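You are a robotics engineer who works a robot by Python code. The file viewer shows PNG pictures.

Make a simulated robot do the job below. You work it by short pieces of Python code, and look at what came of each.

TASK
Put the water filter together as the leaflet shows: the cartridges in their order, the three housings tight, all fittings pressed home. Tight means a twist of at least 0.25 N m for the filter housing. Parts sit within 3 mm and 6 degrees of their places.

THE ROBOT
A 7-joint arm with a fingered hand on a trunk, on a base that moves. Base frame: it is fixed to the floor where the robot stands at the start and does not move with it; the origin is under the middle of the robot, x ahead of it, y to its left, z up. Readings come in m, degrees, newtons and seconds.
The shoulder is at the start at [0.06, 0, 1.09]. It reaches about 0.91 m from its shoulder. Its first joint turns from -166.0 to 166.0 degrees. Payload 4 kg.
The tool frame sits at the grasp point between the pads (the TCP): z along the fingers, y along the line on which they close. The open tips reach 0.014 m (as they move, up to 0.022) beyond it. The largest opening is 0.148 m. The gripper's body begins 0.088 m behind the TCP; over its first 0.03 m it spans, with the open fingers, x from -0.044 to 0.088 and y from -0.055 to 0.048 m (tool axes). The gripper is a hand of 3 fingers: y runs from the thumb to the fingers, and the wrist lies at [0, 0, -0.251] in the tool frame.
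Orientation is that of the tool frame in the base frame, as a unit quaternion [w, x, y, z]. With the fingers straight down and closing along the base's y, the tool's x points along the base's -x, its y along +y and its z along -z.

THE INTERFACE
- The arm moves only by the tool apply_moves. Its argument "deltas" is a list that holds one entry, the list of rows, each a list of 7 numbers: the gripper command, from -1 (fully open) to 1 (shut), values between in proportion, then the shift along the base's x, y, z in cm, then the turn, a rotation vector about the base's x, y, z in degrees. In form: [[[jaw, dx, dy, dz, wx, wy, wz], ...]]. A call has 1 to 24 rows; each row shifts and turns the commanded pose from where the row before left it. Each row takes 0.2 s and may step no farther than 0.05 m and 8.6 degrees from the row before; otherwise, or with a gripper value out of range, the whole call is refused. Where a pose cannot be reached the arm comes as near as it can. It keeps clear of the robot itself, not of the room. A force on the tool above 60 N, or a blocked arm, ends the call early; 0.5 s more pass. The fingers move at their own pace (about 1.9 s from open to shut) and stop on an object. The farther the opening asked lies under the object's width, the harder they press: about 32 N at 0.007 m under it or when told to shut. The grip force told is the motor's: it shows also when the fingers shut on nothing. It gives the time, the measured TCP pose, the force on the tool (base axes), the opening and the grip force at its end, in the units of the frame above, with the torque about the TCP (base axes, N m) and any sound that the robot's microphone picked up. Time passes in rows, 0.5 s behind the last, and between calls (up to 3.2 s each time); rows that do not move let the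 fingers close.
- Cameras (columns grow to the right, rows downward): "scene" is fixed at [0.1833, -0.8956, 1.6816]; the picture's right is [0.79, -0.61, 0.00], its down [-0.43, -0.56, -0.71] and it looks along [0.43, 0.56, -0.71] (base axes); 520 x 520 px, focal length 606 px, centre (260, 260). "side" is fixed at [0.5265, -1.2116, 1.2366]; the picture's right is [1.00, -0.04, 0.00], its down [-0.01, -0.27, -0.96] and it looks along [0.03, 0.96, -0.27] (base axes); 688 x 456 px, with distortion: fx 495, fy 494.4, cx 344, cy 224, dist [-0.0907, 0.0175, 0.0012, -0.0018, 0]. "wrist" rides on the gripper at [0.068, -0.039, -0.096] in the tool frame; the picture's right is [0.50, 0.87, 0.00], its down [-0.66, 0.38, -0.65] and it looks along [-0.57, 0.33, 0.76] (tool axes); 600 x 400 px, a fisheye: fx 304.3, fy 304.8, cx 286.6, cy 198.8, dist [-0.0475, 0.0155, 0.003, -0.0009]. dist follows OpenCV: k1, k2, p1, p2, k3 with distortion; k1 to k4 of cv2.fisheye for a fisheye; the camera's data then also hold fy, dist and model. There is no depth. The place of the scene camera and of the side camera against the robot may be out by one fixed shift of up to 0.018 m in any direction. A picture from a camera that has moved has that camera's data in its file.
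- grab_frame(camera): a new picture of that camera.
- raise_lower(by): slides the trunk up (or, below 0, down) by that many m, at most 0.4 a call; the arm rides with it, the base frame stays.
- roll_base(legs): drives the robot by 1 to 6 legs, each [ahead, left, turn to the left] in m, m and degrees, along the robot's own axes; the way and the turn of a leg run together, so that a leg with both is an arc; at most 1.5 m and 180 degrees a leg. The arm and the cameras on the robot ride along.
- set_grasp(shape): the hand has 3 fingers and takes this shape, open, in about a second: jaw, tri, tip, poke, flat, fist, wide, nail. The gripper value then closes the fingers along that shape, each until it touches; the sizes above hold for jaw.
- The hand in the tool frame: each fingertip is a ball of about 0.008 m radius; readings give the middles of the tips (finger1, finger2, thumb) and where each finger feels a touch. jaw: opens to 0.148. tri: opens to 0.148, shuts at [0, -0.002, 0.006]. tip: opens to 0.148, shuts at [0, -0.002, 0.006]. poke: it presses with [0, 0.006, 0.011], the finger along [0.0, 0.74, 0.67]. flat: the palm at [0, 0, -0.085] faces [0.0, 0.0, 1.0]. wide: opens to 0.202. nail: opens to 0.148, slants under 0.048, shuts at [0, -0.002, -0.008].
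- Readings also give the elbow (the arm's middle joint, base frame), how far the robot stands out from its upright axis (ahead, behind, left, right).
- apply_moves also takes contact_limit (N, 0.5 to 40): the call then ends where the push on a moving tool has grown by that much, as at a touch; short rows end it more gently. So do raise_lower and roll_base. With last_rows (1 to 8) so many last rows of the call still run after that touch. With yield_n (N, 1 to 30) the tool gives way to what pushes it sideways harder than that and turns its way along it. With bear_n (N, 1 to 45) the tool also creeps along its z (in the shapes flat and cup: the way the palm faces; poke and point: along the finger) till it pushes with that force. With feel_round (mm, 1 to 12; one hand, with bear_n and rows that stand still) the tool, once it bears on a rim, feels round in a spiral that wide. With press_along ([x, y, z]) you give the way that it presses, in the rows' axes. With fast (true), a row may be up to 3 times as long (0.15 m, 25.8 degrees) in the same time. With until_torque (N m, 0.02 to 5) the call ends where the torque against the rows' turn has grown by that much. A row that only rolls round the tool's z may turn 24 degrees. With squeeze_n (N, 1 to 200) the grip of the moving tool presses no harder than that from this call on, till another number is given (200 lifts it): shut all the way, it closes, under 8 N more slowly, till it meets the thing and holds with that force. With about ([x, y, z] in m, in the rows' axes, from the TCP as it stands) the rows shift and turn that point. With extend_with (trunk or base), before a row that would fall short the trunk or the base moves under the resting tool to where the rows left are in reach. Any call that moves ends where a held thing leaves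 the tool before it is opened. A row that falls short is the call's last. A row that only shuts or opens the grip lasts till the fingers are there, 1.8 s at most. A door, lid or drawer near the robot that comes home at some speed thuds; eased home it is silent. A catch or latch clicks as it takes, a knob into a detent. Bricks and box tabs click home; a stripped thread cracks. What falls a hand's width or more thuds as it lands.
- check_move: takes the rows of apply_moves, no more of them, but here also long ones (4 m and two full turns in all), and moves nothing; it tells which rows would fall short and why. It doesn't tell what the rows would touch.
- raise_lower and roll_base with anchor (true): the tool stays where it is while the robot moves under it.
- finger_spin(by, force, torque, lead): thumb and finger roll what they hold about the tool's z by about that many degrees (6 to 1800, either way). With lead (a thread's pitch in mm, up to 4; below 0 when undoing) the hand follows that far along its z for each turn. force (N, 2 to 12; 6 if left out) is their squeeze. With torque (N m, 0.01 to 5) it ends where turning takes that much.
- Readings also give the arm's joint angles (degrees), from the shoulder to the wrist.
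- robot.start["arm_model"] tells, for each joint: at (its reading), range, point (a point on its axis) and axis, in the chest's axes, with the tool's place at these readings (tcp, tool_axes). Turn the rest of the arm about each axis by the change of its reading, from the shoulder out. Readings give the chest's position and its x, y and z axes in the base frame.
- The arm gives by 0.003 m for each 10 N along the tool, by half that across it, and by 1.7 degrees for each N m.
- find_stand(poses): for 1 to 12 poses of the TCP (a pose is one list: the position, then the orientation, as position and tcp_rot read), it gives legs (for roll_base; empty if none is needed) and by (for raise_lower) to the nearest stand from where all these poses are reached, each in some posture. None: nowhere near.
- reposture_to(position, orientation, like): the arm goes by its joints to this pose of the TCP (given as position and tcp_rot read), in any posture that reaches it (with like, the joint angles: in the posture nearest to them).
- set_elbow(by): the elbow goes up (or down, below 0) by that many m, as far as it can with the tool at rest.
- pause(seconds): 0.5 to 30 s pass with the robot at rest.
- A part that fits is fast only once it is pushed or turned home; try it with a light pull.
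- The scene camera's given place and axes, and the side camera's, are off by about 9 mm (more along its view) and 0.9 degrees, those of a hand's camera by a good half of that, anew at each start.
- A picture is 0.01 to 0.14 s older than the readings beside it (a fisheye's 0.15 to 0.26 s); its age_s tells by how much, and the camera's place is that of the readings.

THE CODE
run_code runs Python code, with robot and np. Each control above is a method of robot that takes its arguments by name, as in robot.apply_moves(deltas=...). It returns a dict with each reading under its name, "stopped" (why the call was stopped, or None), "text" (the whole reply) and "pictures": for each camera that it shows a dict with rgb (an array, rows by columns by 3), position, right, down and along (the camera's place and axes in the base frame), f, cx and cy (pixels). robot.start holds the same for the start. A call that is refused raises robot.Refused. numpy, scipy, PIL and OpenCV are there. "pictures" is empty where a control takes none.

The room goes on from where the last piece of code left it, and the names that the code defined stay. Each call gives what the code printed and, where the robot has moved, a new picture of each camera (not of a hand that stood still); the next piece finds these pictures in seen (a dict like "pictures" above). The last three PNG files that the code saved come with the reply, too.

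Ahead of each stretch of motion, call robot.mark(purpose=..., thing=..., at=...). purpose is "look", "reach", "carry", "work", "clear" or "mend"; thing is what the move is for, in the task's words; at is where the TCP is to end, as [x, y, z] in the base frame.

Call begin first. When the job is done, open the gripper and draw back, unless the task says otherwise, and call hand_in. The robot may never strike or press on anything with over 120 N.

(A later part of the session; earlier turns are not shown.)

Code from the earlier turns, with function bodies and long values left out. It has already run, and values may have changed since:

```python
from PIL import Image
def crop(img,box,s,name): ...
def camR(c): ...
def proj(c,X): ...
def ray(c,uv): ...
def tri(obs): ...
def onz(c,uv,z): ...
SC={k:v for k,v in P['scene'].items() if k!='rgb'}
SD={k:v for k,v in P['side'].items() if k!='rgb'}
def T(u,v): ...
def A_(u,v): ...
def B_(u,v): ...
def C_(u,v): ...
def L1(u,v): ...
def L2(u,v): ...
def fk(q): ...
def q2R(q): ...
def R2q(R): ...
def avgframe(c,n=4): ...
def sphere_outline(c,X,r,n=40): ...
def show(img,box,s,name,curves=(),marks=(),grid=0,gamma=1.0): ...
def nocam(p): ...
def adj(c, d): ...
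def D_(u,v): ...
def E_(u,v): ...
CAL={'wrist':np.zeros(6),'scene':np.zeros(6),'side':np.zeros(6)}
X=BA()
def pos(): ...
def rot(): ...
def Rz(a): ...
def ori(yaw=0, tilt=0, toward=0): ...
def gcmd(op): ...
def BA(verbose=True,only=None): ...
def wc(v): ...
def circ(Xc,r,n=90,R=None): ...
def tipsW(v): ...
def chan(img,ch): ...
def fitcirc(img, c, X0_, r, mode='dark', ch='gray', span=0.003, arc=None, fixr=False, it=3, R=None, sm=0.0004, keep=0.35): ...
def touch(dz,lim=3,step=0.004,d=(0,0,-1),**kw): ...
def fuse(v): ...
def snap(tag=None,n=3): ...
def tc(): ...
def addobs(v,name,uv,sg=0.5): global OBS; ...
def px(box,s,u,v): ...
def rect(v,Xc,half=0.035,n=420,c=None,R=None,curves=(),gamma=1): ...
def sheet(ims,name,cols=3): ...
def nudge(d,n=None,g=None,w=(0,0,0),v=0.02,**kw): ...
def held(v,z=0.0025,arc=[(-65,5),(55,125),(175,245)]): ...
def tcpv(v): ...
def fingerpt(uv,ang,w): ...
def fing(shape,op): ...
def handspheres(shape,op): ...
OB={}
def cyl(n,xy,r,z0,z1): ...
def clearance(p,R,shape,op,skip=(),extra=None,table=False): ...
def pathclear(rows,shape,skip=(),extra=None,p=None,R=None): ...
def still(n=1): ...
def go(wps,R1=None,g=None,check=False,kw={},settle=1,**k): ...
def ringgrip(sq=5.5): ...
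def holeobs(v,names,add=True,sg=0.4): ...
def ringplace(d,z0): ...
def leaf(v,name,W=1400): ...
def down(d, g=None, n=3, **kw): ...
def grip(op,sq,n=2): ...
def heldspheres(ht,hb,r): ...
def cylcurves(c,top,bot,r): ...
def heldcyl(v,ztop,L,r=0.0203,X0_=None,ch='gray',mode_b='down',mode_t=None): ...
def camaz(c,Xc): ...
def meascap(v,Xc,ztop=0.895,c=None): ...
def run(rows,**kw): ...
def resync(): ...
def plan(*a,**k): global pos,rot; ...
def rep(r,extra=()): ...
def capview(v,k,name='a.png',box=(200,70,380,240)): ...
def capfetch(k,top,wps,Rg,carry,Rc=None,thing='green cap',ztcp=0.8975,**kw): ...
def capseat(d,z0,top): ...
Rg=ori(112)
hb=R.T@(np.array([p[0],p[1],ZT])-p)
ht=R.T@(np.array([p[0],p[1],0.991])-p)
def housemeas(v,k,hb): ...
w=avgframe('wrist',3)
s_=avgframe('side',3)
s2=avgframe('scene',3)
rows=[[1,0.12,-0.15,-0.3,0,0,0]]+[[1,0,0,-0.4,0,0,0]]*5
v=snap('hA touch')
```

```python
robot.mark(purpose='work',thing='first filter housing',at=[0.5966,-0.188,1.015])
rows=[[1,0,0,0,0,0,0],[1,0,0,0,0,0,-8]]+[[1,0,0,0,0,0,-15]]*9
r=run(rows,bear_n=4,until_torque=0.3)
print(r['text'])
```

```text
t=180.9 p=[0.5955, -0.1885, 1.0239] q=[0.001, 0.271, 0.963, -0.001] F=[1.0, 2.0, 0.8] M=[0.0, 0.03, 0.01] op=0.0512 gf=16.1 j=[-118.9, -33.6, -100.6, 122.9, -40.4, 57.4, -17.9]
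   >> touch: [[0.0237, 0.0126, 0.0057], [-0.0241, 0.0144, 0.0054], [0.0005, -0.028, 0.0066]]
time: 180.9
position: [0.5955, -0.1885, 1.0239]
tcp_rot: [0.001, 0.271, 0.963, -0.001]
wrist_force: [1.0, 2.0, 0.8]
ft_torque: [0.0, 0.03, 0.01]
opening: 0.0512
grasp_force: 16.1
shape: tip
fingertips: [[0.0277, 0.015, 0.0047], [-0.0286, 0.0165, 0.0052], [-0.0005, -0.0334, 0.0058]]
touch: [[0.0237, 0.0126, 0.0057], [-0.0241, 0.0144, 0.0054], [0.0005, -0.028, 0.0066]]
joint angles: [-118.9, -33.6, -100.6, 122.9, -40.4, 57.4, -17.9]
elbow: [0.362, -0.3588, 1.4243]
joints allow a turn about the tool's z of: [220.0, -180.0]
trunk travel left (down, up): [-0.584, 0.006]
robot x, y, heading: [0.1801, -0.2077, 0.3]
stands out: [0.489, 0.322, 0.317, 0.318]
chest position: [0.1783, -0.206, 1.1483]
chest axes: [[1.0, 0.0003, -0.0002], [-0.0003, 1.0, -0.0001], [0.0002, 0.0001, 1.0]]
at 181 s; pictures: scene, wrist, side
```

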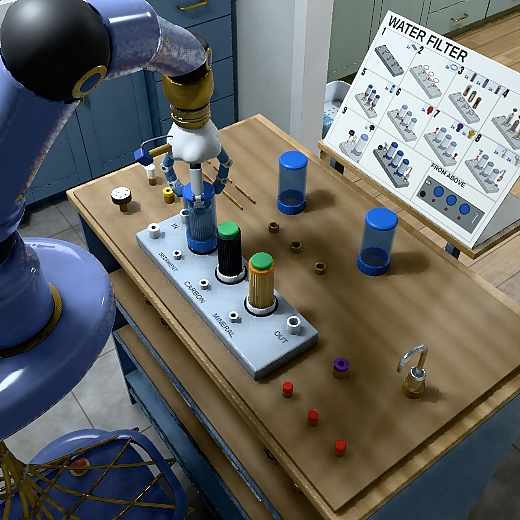

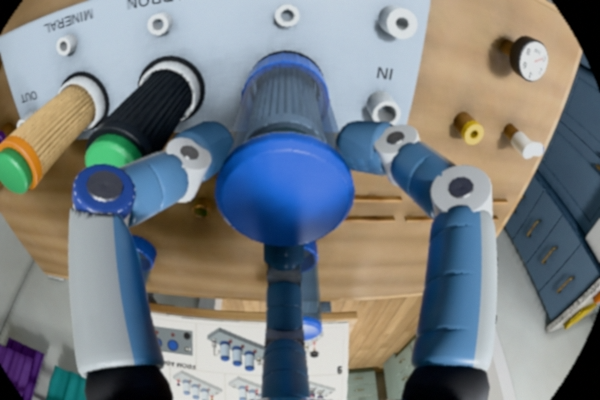

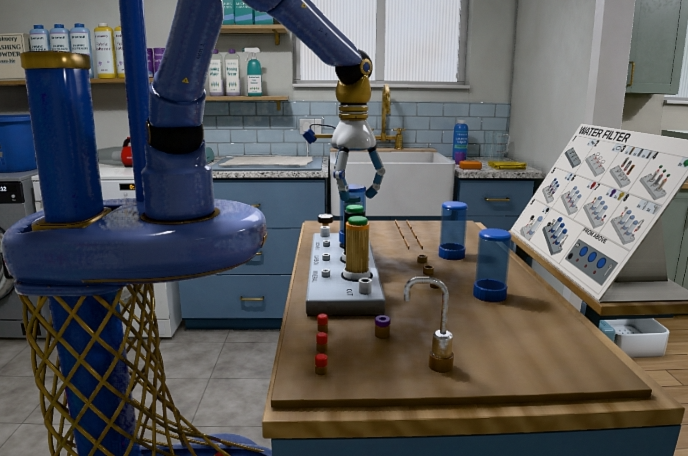

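```python
v=snap('hA 143'); print(tcpv(v)[0])
rows=[[1,0.05,0.05,0,0,0,-10]]+[[1,0,0,0,0,0,-15]]*12+[[1,0,0,0,0,0,-10]]
r=run(rows,bear_n=4,until_torque=0.3)
print(r["joints allow a turn about the tool's z of"])
v=snap('hA 343'); print(tcpv(v)[0])
```

```text
view 59 hA 143 tcp fused [ 0.596  -0.1881  1.0239]
[ 0.596  -0.1881  1.0239]
t=184.1 p=[0.5959, -0.187, 1.0213] q=[-0.002, 0.902, -0.432, -0.001] F=[-1.1, -1.8, 1.1] M=[-0.03, 0.04, 0.04] op=0.0513 gf=16.3 j=[-144.8, -14.6, -137.6, 122.9, -13.1, 46.8, 156.5]
   >> touch: [[0.0242, 0.0135, 0.0047], [-0.0235, 0.0136, 0.0052], [0.0013, -0.0286, 0.0062]]
[20.0, -360.0]
view 60 hA 343 tcp fused [ 0.5965 -0.1868  1.0215]
[ 0.5965 -0.1868  1.0215]
at 184 s; pictures: scene, wrist, side
```

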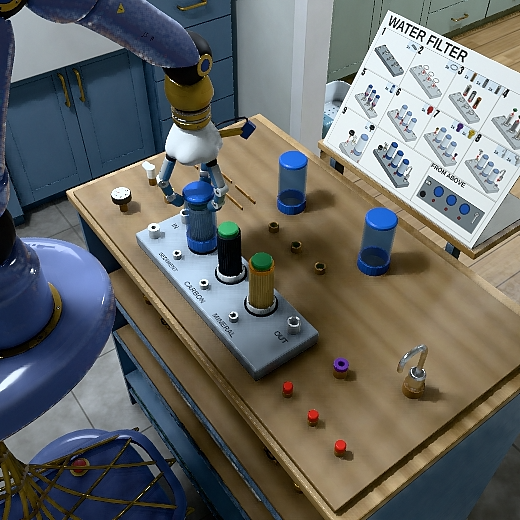

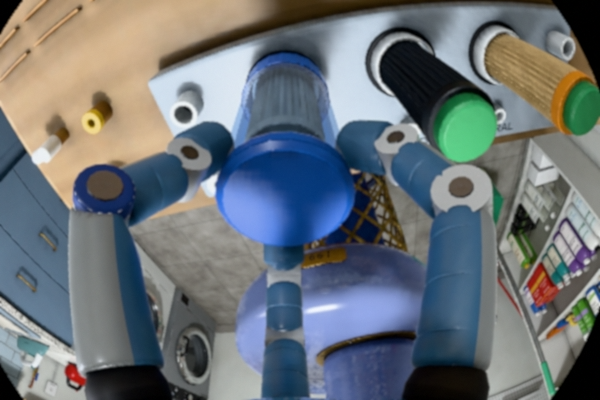

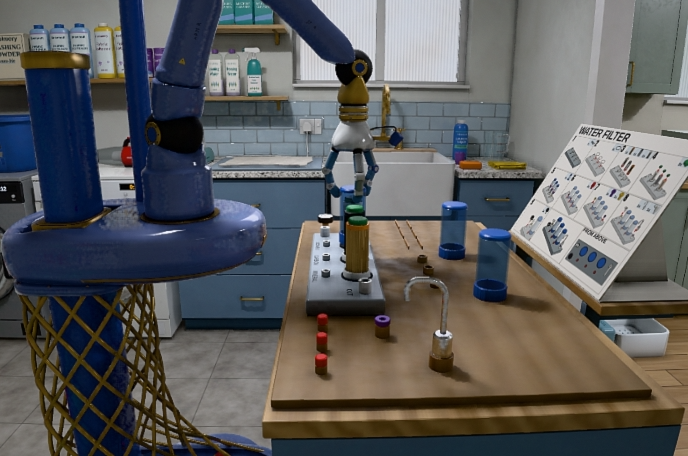

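```python
def spinrows(deg,g,vmax=22,dxy=(0,0),dz=0):
    n=max(2,int(np.ceil(abs(deg)/vmax))+1)
    w=np.ones(n); w[0]=w[-1]=0.5; w/=w.sum()
    rows=[[float(g),0,0,0,0,0,float(deg*a)] for a in w]
    rows[0][1]=float(dxy[0]*100); rows[0][2]=float(dxy[1]*100); rows[0][3]=float(dz*100)
    if abs(rows[0][6])>8.5 and any(rows[0][1:4]):
        ex=rows[0][6]-np.sign(deg)*8; rows[0][6]=float(np.sign(deg)*8)
        for r_ in rows[1:]: r_[6]+=float(ex/(n-1))
    return rows
go_=gcmd(0.064)
back=[[go_,0,0,0,0,0,0]]+spinrows(350,go_,23)
print(len(back),[round(r[6],1) for r in back]); print(pathclear(back,'tip',skip=('white','collar1','post1')))
print(robot.check_move(deltas=[back])['text'])
r=run(back+[[go_,0,0,0,0,0,0]])
print(r["joints allow a turn about the tool's z of"], r['fingertips'])
```

```text
18 [0, 10.9, 21.9, 21.9, 21.9, 21.9, 21.9, 21.9, 21.9, 21.9, 21.9, 21.9, 21.9, 21.9, 21.9, 21.9, 21.9, 10.9]
(0.02, 'black', 'f12', 17)
every row is in reach
fingertips at the last pose, as now bent (base frame): [[0.597, -0.22, 1.016], [0.569, -0.171, 1.016], [0.626, -0.172, 1.015]]
t=188.9 p=[0.5964, -0.1887, 1.0209] q=[-0.001, 0.862, -0.508, 0.001] F=[0.3, 0.6, -0.1] M=[0.01, -0.02, 0.02] op=0.0644 gf=0.1 j=[-118.8, -68.6, -79.8, 122.9, -66.6, 86.5, -146.0]
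[360.0, -30.0] [[0.0344, 0.0203, 0.0062], [-0.0342, 0.0201, 0.0059], [0.0002, -0.0396, 0.0062]]
at 189 s; pictures: scene, wrist, side
```

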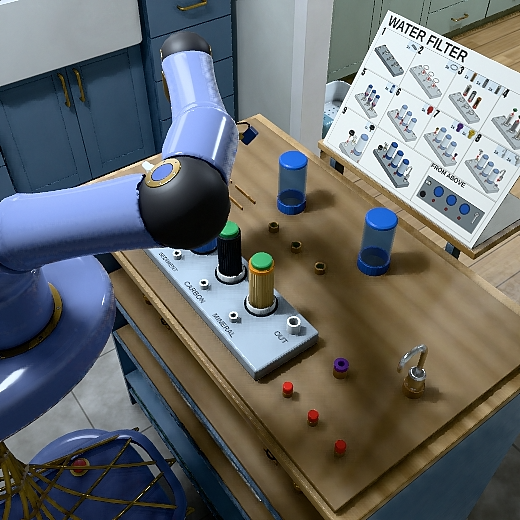

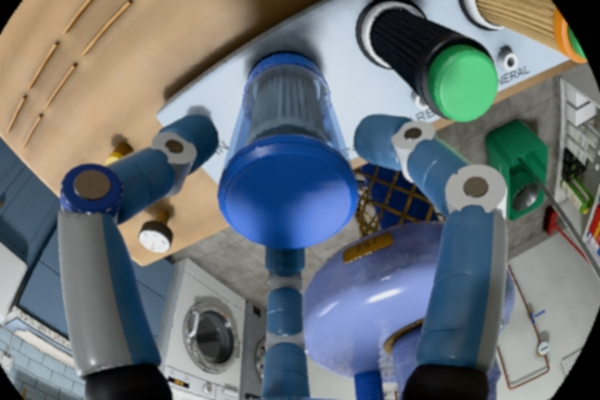

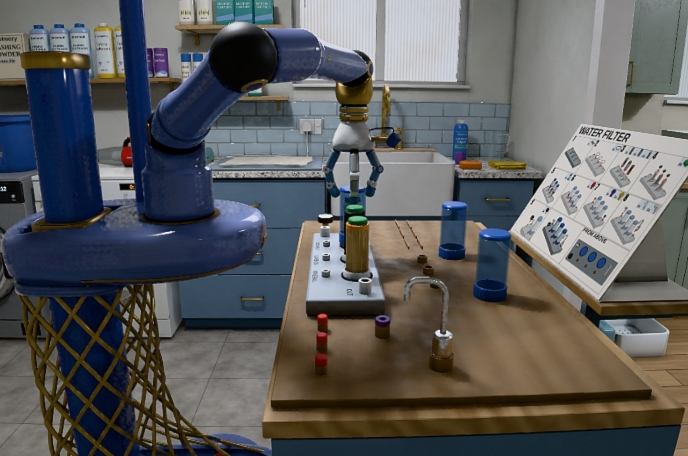

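```python
r=run([[1,0,0,0,0,0,0]],squeeze_n=15)
R0=rot()
rows=[[1,0,0,0,0,0,-8]]+[[1,0,0,0,0,0,-15]]*22+[[1,0,0,0,0,0,-10]]
r=run(rows,bear_n=3,until_torque=0.25)
print(r["joints allow a turn about the tool's z of"])
v=snap('hA s2'); print(tcpv(v)[0])
```

```text
t=190.0 p=[0.5976, -0.1882, 1.0202] q=[-0.001, 0.86, -0.51, 0.0] F=[1.3, -0.1, 0.1] M=[0.01, 0.02, -0.01] op=0.051 gf=15.2 j=[-118.8, -68.6, -79.8, 122.9, -66.6, 86.4, -145.7]
   >> mean force: [0.18, 0.1, 0.07]
   >> touch: [[0.024, 0.0144, 0.0048], [-0.0237, 0.014, 0.005], [-0.0008, -0.0272, 0.0054]]
t=195.3 p=[0.5966, -0.1882, 1.0169] q=[-0.001, 0.909, -0.416, -0.001] F=[0.6, 0.1, 3.2] M=[0.02, -0.04, 0.06] op=0.051 gf=14.8 j=[-144.4, -15.5, -136.9, 123.1, -14.4, 46.4, 155.7]
   >> touch: [[0.0234, 0.0145, 0.0051], [-0.0235, 0.0147, 0.005], [-0.0007, -0.027, 0.0062]]
[20.0, -360.0]
view 61 hA s2 tcp fused [ 0.597  -0.1883  1.0171]
[ 0.597  -0.1883  1.0171]
at 195 s; pictures: scene, wrist, side
```

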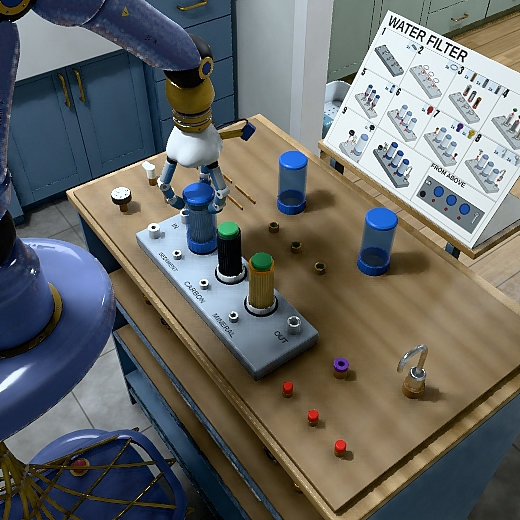

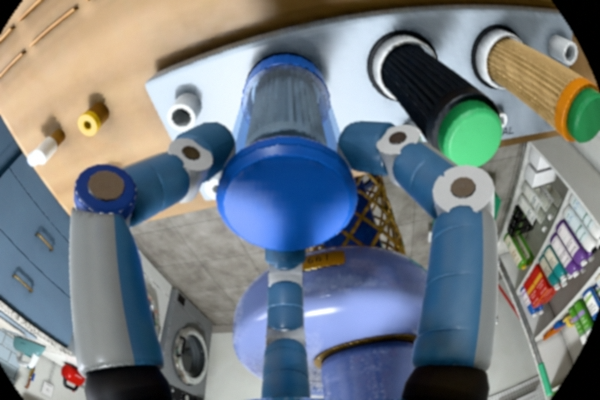

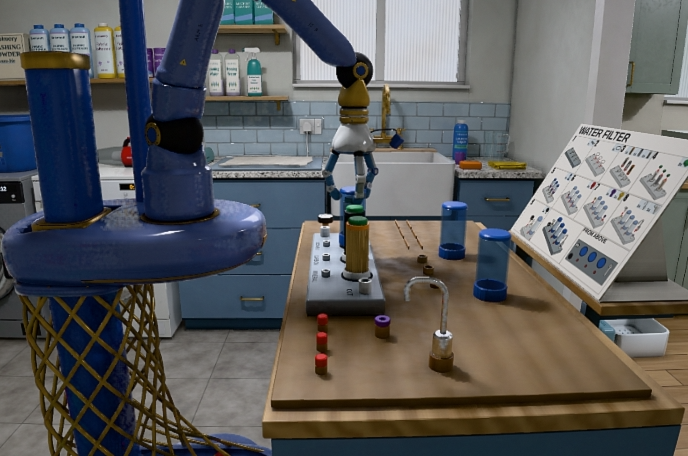

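```python
def yawof(R): 
    x=R[:,0]; return (np.degrees(np.arctan2(x[1],x[0]))-180+180)%360-180
def swingback(deg,op=0.064,dz=0,xy=None):
    g=gcmd(op); d=(0,0) if xy is None else np.array(xy[:2])-pos()[:2]
    return run([[g,0,0,0,0,0,0]]+spinrows(deg,g,23,d,dz))
r=swingback(350)
r=run([[1,0,0,0,0,0,0]],squeeze_n=15)
y0=yawof(rot())
rows=[[1,0,0,0,0,0,-6]]+[[1,0,0,0,0,0,-12]]*23
r=run(rows,bear_n=3,until_torque=0.2)
print(r["joints allow a turn about the tool's z of"], (y0-yawof(rot()))%360)
v=snap('hA s3'); print(tcpv(v)[0])
```

```text
t=200.3 p=[0.5947, -0.1882, 1.016] q=[-0.001, 0.87, -0.493, -0.002] F=[0.5, 0.2, -0.4] M=[0.02, 0.0, 0.01] op=0.0643 gf=0.1 j=[-119.2, -69.4, -80.4, 123.2, -67.5, 86.4, -147.5]
t=201.4 p=[0.5947, -0.1884, 1.0155] q=[-0.001, 0.87, -0.492, -0.002] F=[1.9, -1.1, -0.2] M=[0.0, 0.0, 0.01] op=0.0505 gf=15.2 j=[-119.1, -69.5, -80.5, 123.3, -67.5, 86.4, -147.6]
   >> mean force: [0.37, -0.08, 0.09]
   >> touch: [[0.0233, 0.014, 0.0058], [-0.0241, 0.0137, 0.0047], [0.0003, -0.0269, 0.0061]]
t=206.7 p=[0.5972, -0.1887, 1.0128] q=[-0.002, 0.987, 0.163, 0.0] F=[-1.6, -3.1, 1.3] M=[-0.01, -0.01, 0.05] op=0.0506 gf=14.3 j=[-135.9, -19.3, -126.4, 123.5, -21.2, 46.8, 94.0]
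   >> touch: [[0.0243, 0.0127, 0.0063], [-0.0238, 0.0137, 0.0052], [0.0001, -0.0276, 0.0055]]
[80.0, -310.0] 282.2670705338502
view 62 hA s3 tcp fused [ 0.5973 -0.1881  1.0125]
[ 0.5973 -0.1881  1.0125]
at 207 s; pictures: scene, wrist, side
```

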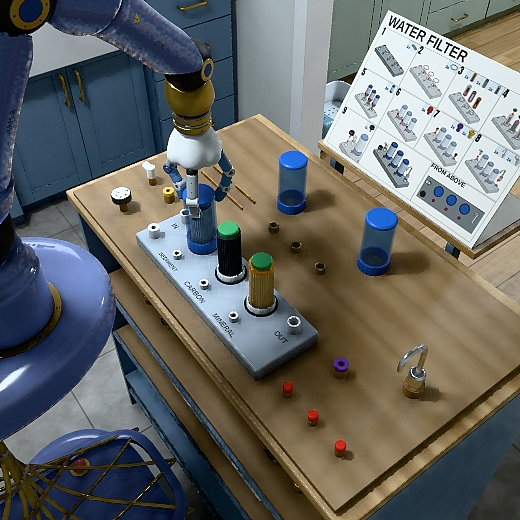

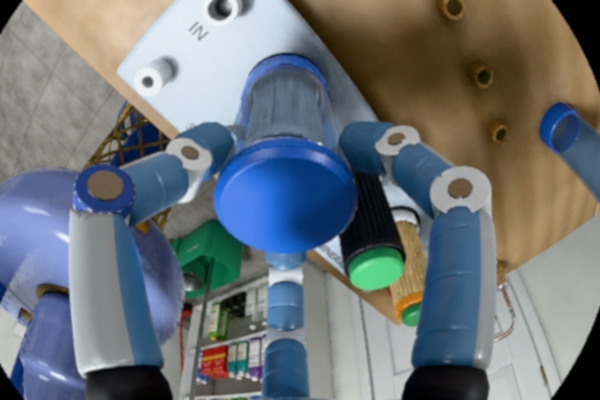

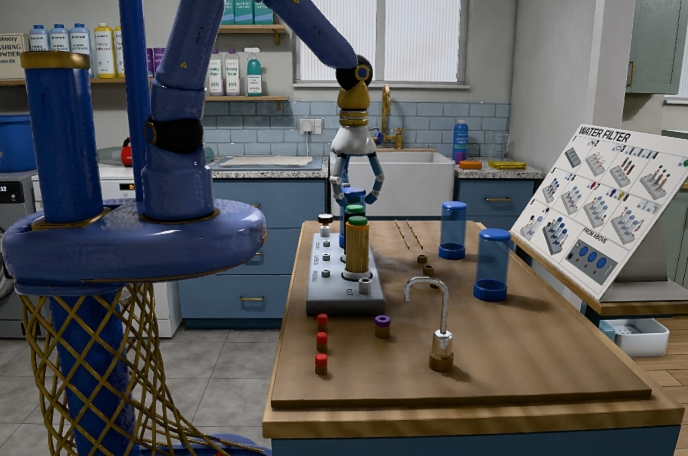

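```python
y0=yawof(rot())
rows=[[1,-0.05,-0.05,0,0,0,-6]]+[[1,0,0,0,0,0,-10]]*6+[[1,0,0,0,0,0,-6]]
r=run(rows,bear_n=3,until_torque=0.2)
print(r["joints allow a turn about the tool's z of"], (y0-yawof(rot()))%360)
v=snap('hA s3b'); print(tcpv(v)[0])
sd_=avgframe('side',4); cd=adj(SD,CAL['side']); uv=proj(cd,X['post1'])[0].astype(int)
sc_=avgframe('scene',4); cs=adj(SC,CAL['scene']); uv2=proj(cs,X['post1'])[0].astype(int)
a_=show(sd_['rgb'],(uv[0]-30,uv[1]-65,uv[0]+30,uv[1]+25),9,None,cylcurves(cd,np.r_[X['post1'][:2],1.022],np.r_[X['post1'][:2],0.903],0.0285))
b_=show(sc_['rgb'],(uv2[0]-40,uv2[1]-65,uv2[0]+40,uv2[1]+25),9,None,cylcurves(cs,np.r_[X['post1'][:2],1.022],np.r_[X['post1'][:2],0.903],0.0285))
sheet([a_,b_],'a.png',2)
```

```text
t=208.7 p=[0.5949, -0.1899, 1.012] q=[-0.001, 0.893, -0.449, 0.002] F=[-1.0, 0.2, 4.1] M=[-0.01, -0.01, 0.01] op=0.0504 gf=14.8 j=[-145.6, -15.9, -138.3, 123.9, -14.9, 45.0, 160.2]
   >> touch: [[0.0235, 0.0125, 0.0061], [-0.0238, 0.0134, 0.0052], [0.0003, -0.0276, 0.0058]]
[10.0, -360.0] 72.14181842403377
view 63 hA s3b tcp fused [ 0.5947 -0.1893  1.0122]
[ 0.5947 -0.1893  1.0122]
at 209 s; pictures: scene, wrist, side, a.png
```

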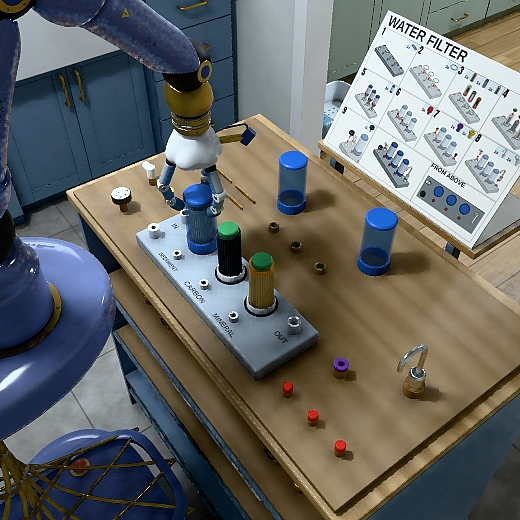

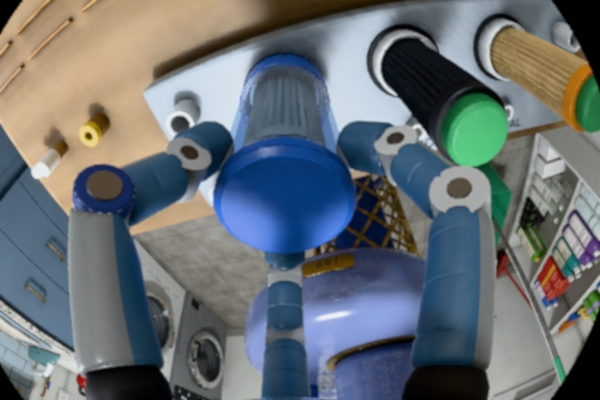

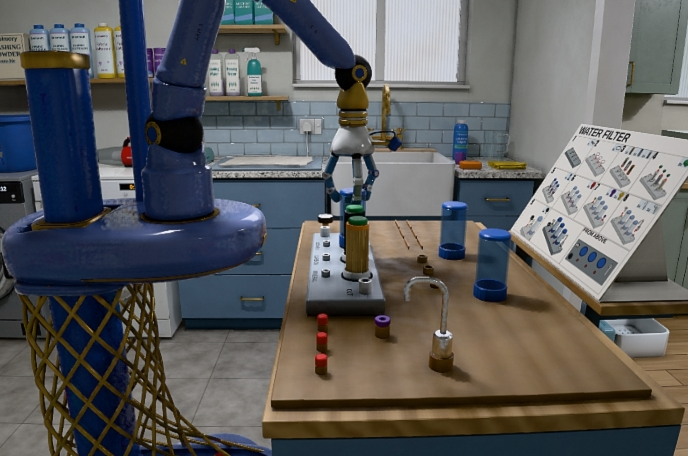

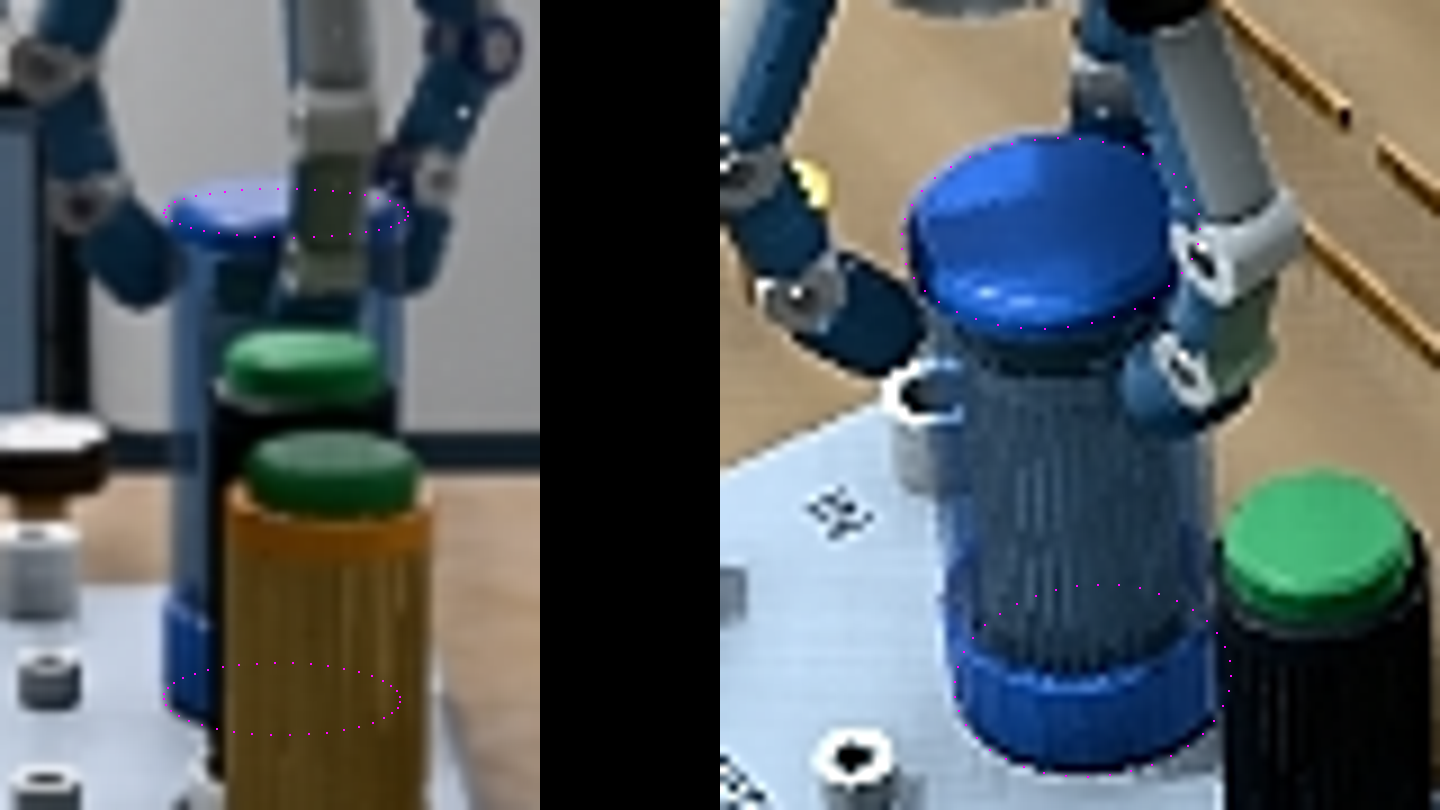

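```python
r=swingback(260,xy=(0.5958,-0.1886),dz=0.001)
r=run([[1,0,0,0,0,0,0]],squeeze_n=15)
y0=yawof(rot())
rows=[[1,0,0,0,0,0,-6]]+[[1,0,0,0,0,0,-11]]*23
r=run(rows,bear_n=3,until_torque=0.2)
print(r["joints allow a turn about the tool's z of"], (y0-yawof(rot()))%360)
v=snap('hA s4'); print(tcpv(v)[0])
```

```text
t=212.7 p=[0.5975, -0.1874, 1.0118] q=[0.003, -0.235, 0.972, 0.003] F=[-0.3, -0.2, 0.0] M=[0.0, 0.03, 0.03] op=0.0641 gf=0.0 j=[-118.3, -63.9, -84.1, 123.7, -65.0, 80.0, -55.9]
t=213.8 p=[0.5973, -0.1874, 1.0121] q=[0.003, -0.232, 0.973, 0.002] F=[-0.7, -0.5, 0.5] M=[0.01, -0.02, 0.01] op=0.0498 gf=15.5 j=[-118.3, -63.8, -84.2, 123.7, -65.0, 79.9, -55.6]
   >> mean force: [-0.1, -0.63, 0.28]
   >> touch: [[0.0251, 0.0133, 0.0064], [-0.0227, 0.0138, 0.0061], [0.0001, -0.0278, 0.0065]]
t=215.8 p=[0.5985, -0.1885, 1.0105] q=[0.002, 0.287, 0.958, -0.001] F=[-0.2, -0.5, 0.2] M=[0.02, -0.01, 0.15] op=0.0514 gf=14.9 j=[-118.1, -50.6, -91.8, 123.7, -56.7, 68.2, -2.1]
   >> touch: [[0.0242, 0.0131, 0.0043], [-0.0231, 0.0129, 0.0049], [0.0001, -0.0276, 0.0057]]
   >> stopped in row 8: the torque grew by the amount asked; the commanded pose is now the measured one
[210.0, -180.0] 60.17615059967443
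view 64 hA s4 tcp fused [ 0.5984 -0.1879  1.0101]
[ 0.5984 -0.1879  1.0101]
at 216 s; pictures: scene, wrist, side
```

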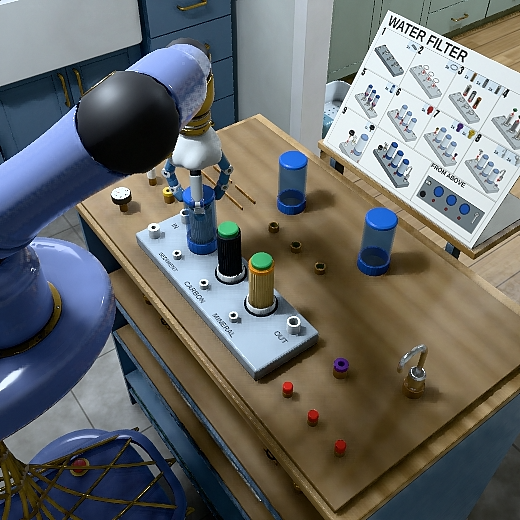

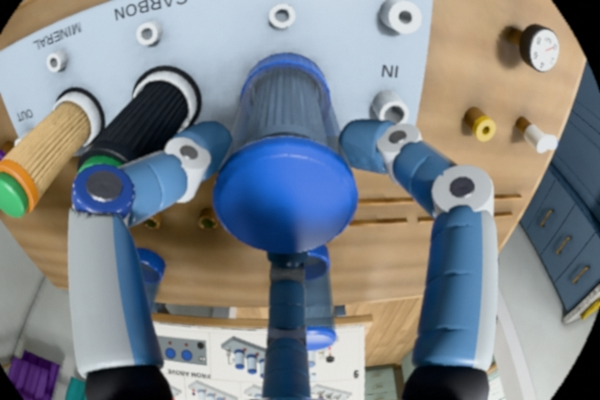

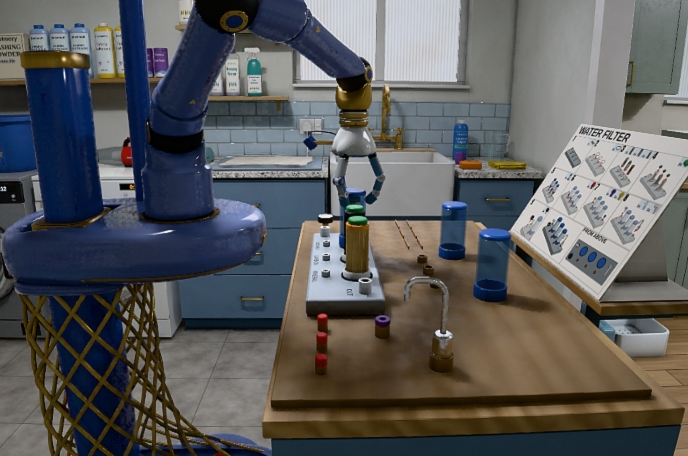

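```python
y0=yawof(rot())
r=run([[1,0,0,0,0,0,-2]]*10,until_torque=0.28)
print((y0-yawof(rot())+180)%360-180, r['fingertips'])
```

```text
t=217.1 p=[0.5982, -0.1875, 1.0104] q=[0.002, 0.319, 0.948, -0.002] F=[-0.1, -0.1, 1.0] M=[-0.01, 0.04, 0.42] op=0.0514 gf=15.1 j=[-118.2, -49.7, -92.4, 123.5, -55.9, 67.5, 1.1]
   >> touch: [[0.0259, 0.0111, 0.004], [-0.0219, 0.0143, 0.0061], [0.0001, -0.0278, 0.0058]]
   >> stopped in row 4: the torque grew by the amount asked; the commanded pose is now the measured one
3.841099677003143 [[0.0308, 0.0149, 0.0046], [-0.0261, 0.0179, 0.0057], [-0.0001, -0.0335, 0.0054]]
at 217 s; pictures: scene, wrist, side
```

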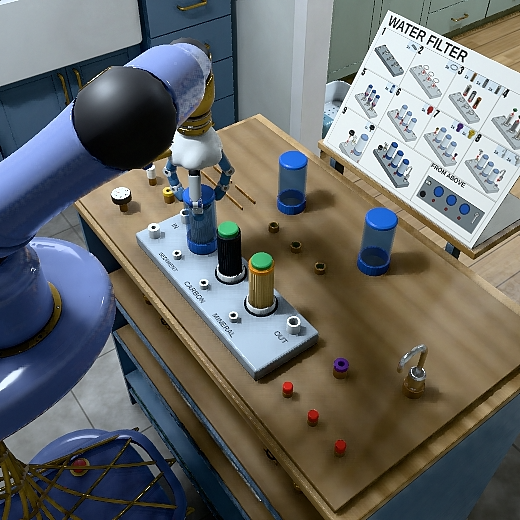

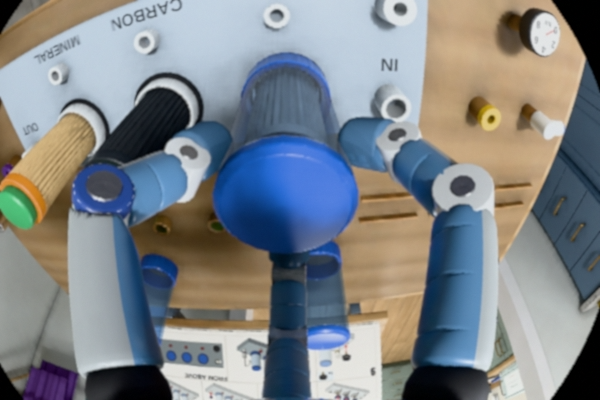

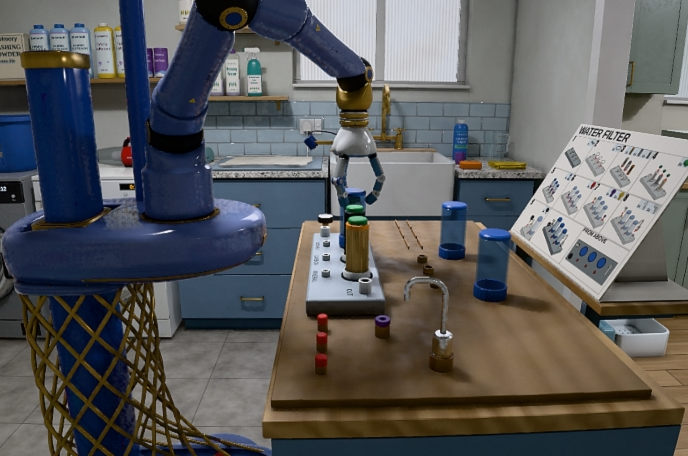

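```python
cyl('H1',X['post1'],0.028,0.902,1.0225); cyl('H1r',X['post1'],0.0295,0.902,0.923)
for k in('white','collar1','post1'): OB.pop(k,None)
for zt in(1.012,1.014,1.016,1.018,1.020,1.022):
    for op in(0.051,0.060,0.064):
        c=min(clearance(np.r_[X['post2'][:2],zt],ori(y),'tip',op,skip=('black','collar2','post2'))[0] for y in range(0,120,6))
        print(zt,op,c)
print(fing('tip',0.051),fing('tip',0.064))
print(yawof(rot()))
```

```text
1.012 0.051 (0.0074, 'H1', 'f22')
1.012 0.06 (0.0039, 'H1', 'f22')
1.012 0.064 (0.0023, 'H1', 'f22')
1.014 0.051 (0.0082, 'H1', 'f22')
1.014 0.06 (0.0048, 'H1', 'f22')
1.014 0.064 (0.0034, 'H1', 'f22')
1.016 0.051 (0.0091, 'H1', 'f22')
1.016 0.06 (0.0059, 'H1', 'f22')
1.016 0.064 (0.0046, 'H1', 'f22')
1.018 0.051 (0.0101, 'H1', 'f22')
1.018 0.06 (0.0072, 'H1', 'f22')
1.018 0.064 (0.006, 'H1', 'f22')
1.02 0.051 (0.0113, 'H1', 'f22')
1.02 0.06 (0.0086, 'H1', 'f22')
1.02 0.064 (0.0074, 'H1', 'f22')
1.022 0.051 (0.0126, 'H1', 'f22')
1.022 0.06 (0.0098, 'H1', 'f22')
1.022 0.064 (0.0083, 'H1', 'f22')
[[ 0.036  -0.092 ]
 [ 0.0588 -0.0472]
 [ 0.0453 -0.0161]
 [ 0.0335  0.006 ]] [[ 0.036  -0.092 ]
 [ 0.062  -0.048 ]
 [ 0.051  -0.0165]
 [ 0.04    0.006 ]]
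-37.19559062665584
at 217 s; pictures: none, as the robot has not moved
```

```python
resync()
robot.mark(purpose='clear',thing='first filter housing',at=[0.5975,-0.1878,1.06])
g1=gcmd(0.068)
r=run([[g1,0,0,0,0,0,0]])
resync()
Rg=ori(112)
hov=np.r_[X['hB'][:2],1.020]
rows=plan([[0.598,-0.1878,1.052],[0.66,-0.185,1.075],[0.78,-0.178,1.075],hov+[0,0,0.025],hov],Rg,gcmd(0.076),rspan=(0.08,0.9))
print(len(rows),pathclear(rows,'tip',skip=('H1',)),pathclear(rows[1:],'tip',p=pos()+np.array(rows[0][1:4])/100)); print(np.round(rows,1))
print(robot.check_move(deltas=[rows[:24]])['text'])
```

```text
t=218.5 p=[0.5982, -0.1877, 1.0102] q=[0.002, 0.325, 0.946, -0.001] F=[0.7, -0.7, 0.0] M=[-0.01, 0.0, 0.01] op=0.0683 gf=0.1 j=[-118.2, -49.5, -92.5, 123.6, -55.9, 67.3, 1.8]
   >> mean force: [0.14, 0.15, 0.17]
26 (0.0183, 'hB', 'f22', 25) (0.0041, 'H1', 'th2', 0)
[[ 0.1 -0.  -0.   0.3 -0.   0.   0. ]
 [ 0.1 -0.  -0.   0.6 -0.   0.   0. ]
 [ 0.1  0.  -0.   0.9 -0.   0.   0. ]
 [ 0.1  0.3  0.   1.2 -0.   0.   5.2]
 [ 0.1  0.7  0.   1.  -0.   0.   7.9]
 [ 0.1  1.   0.   0.7 -0.   0.   7.9]
 [ 0.1  1.2  0.1  0.5 -0.   0.   7.9]
 [ 0.1  1.2  0.1  0.4 -0.   0.   7.9]
 [ 0.   1.2  0.1  0.3 -0.   0.   7.9]
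 [ 0.   1.2  0.1  0.2 -0.   0.   7.9]
 [ 0.   1.3  0.1  0.1 -0.   0.   7.9]
 [ 0.   1.3  0.1  0.1 -0.   0.   7.9]
 [ 0.   1.3  0.1  0.  -0.   0.   7.9]
 [ 0.   1.3  0.1  0.  -0.   0.   7.9]
 [ 0.   1.3  0.1  0.  -0.   0.   7.9]
 [ 0.   1.3  0.1 -0.  -0.   0.   7.9]
 [ 0.   1.3  0.1 -0.1 -0.   0.   7.9]
 [ 0.   1.3  0.1 -0.2 -0.   0.   7.9]
 [-0.   1.2  0.1 -0.3 -0.   0.   7.9]
 [-0.   1.2  0.1 -0.5 -0.   0.   7.9]
 [-0.   1.1  0.1 -0.7 -0.   0.   7.9]
 [-0.   0.9  0.  -0.9 -0.   0.   7.9]
 [-0.   0.7  0.  -1.1 -0.   0.   1.6]
 [-0.   0.2  0.  -0.9 -0.   0.   0. ]
 [-0.   0.   0.  -0.6 -0.   0.   0. ]
 [-0.   0.   0.  -0.3 -0.   0.   0. ]]
every row is in reach
fingertips at the last pose, as now bent (base frame): [[0.813, -0.218, 1.024], [0.786, -0.151, 1.024], [0.858, -0.161, 1.024]]
at 219 s; pictures: scene, wrist, side
```

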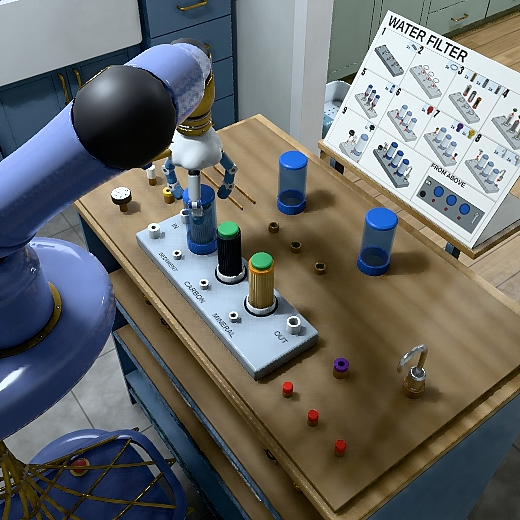

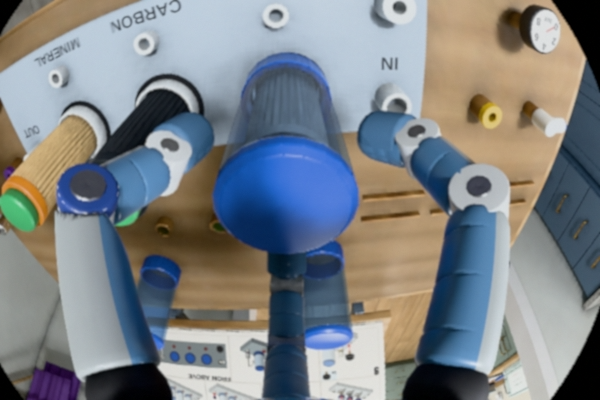

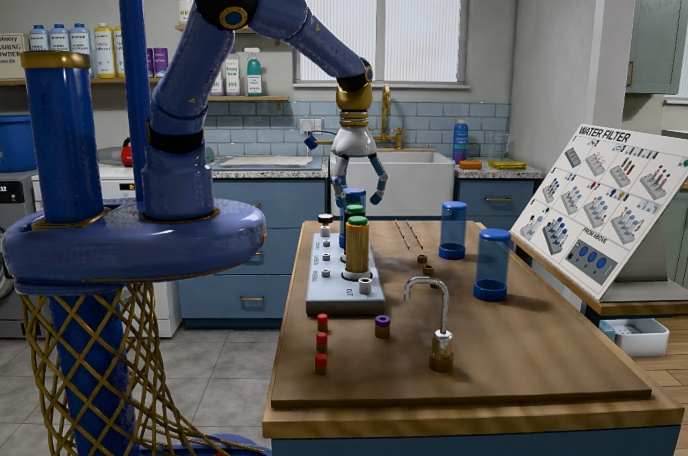

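```python
robot.mark(purpose='reach',thing='second filter housing',at=[*X['hB'][:2],0.985])
rows=plan([[0.598,-0.1878,1.062],[0.66,-0.185,1.08],[0.78,-0.178,1.075],hov+[0,0,0.025],hov],Rg,gcmd(0.076),rspan=(0.0,0.92))
print(len(rows),pathclear(rows,'tip'))
r=run(rows+still(1) if False else rows+[[rows[-1][0],0,0,0,0,0,0]])
v=snap('hB hover'); c=wc(v)
f=fitcirc(v['rgb'],c,np.r_[X['hB'][:2],0.988],0.0276,'down',ch='br',span=0.004); print(f[:3],X['hB'],tcpv(v)[0])
show(v['rgb'],(180,60,400,240),5,'a.png',[proj(c,circ(f[0],f[1]))])
```

```text
24 (0.0041, 'H1', 'th2', 0)
t=223.7 p=[0.821, -0.1763, 1.0206] q=[0.002, 0.83, -0.558, -0.003] F=[0.1, 0.7, 0.3] M=[-0.03, 0.0, 0.01] op=0.0752 gf=0.1 j=[-150.9, -72.4, -96.3, 64.7, -71.3, 92.2, -167.2]
t=224.0 p=[0.821, -0.1763, 1.0207] q=[0.001, 0.83, -0.558, -0.002] F=[0.1, -0.3, -0.6] M=[0.01, -0.01, 0.04] op=0.0752 gf=0.0 j=[-150.8, -72.4, -96.3, 64.7, -71.3, 92.2, -167.1]
   >> mean force: [0.22, -0.34, -0.03]
view 65 hB hover tcp fused [ 0.8207 -0.1757  1.0205]
(array([ 0.8191, -0.1754,  0.988 ]), np.float64(0.028146628496331254), np.float64(0.15726295097236165)) [ 0.8196 -0.1759  0.9904] [ 0.8207 -0.1757  1.0205]
at 224 s; pictures: scene, wrist, side, a.png
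```

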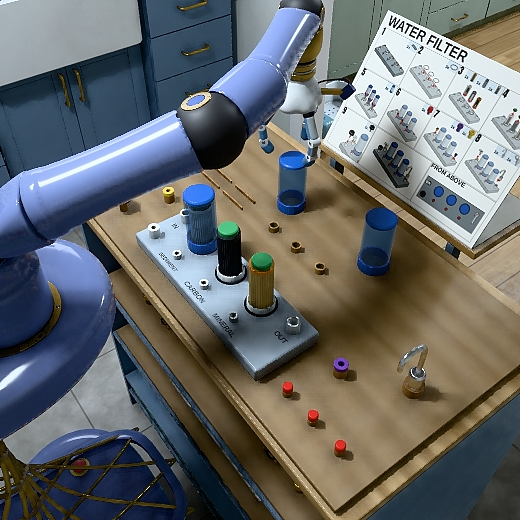

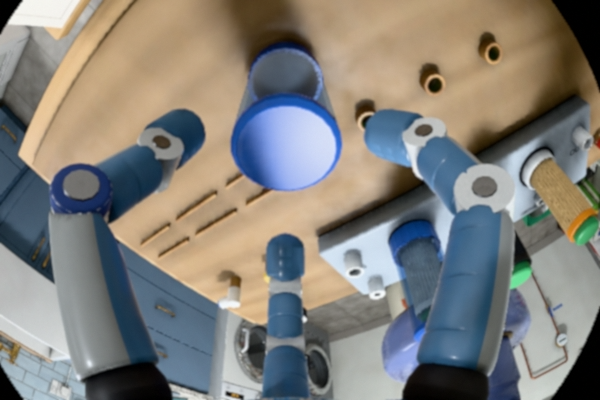

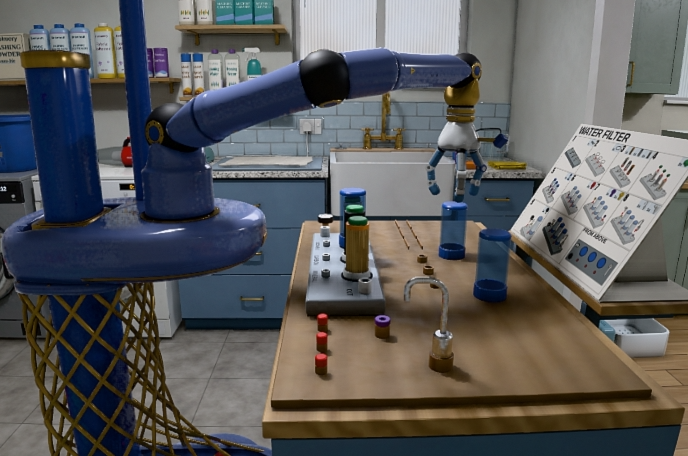

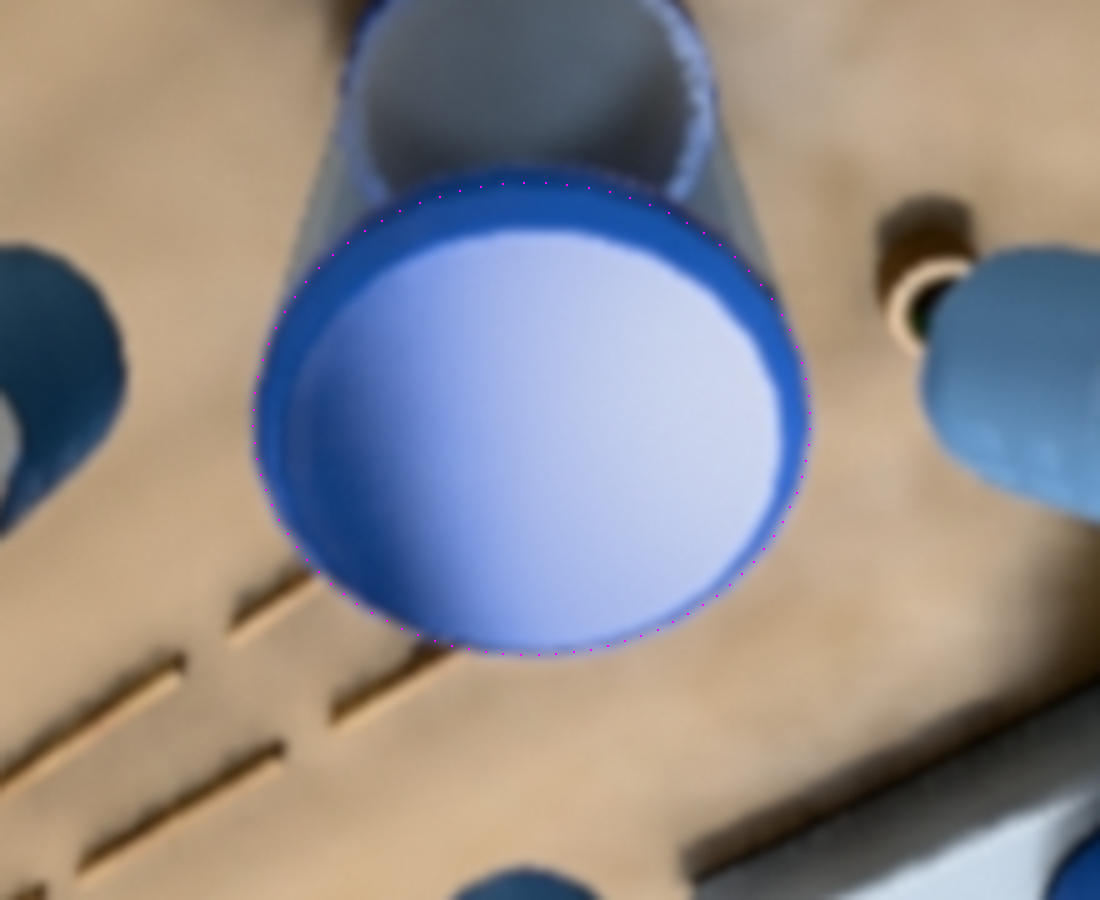

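```python
p=tcpv(v)[0]; d=np.r_[0.8194-p[0],-0.1756-p[1],0.9845-p[2]]
r=run(down(d,gcmd(0.066),4)+[[1,0,0,0,0,0,0]]*2,squeeze_n=16)
print(r['fingertips'])
v=snap('hB gripped'); p,R=tcpv(v); c=wc(v); az=camaz(c,p)
bot=fitcirc(v['rgb'],c,np.r_[0.8194,-0.1756,0.872],0.0292,'down',ch='br',span=0.003,fixr=True,arc=[(az-80,az+80)])
top=fitcirc(v['rgb'],c,np.r_[0.8194,-0.1756,0.988],0.028,'down',ch='br',span=0.003,fixr=True)
print(p,bot[:3],top[:3])
ht=R.T@(np.r_[top[0][:2],0.991]-p); hb=R.T@(bot[0]-p); print(ht,hb)
show(v['rgb'],(180,30,400,260),4,'a.png',[proj(c,circ(bot[0],0.0292)),proj(c,circ(top[0],0.028))])
```

```text
t=226.4 p=[0.8172, -0.177, 0.9841] q=[0.002, 0.83, -0.558, -0.003] F=[-0.7, 0.2, 0.9] M=[0.0, -0.01, -0.02] op=0.0519 gf=15.7 j=[-149.6, -75.0, -98.0, 68.1, -72.9, 88.6, -165.6]
   >> mean force: [0.39, 0.13, 0.23]
   >> touch: [[0.0231, 0.0138, 0.0061], [-0.0225, 0.0143, 0.0052], [0.001, -0.0281, 0.0056]]
[[0.0283, 0.0173, 0.0062], [-0.0284, 0.0168, 0.005], [0.0003, -0.033, 0.0051]]
view 66 hB gripped tcp fused [ 0.8185 -0.177   0.9842]
[ 0.8185 -0.177   0.9842] (array([ 0.8197, -0.1767,  0.872 ]), 0.0292, np.float64(0.12564195734809241)) (array([ 0.8168, -0.1755,  0.988 ]), 0.028, np.float64(0.25593525236456033))
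[-0.002   0.0011 -0.0067] [ 0.0005 -0.0018  0.1122]
at 226 s; pictures: scene, wrist, side, a.png
```

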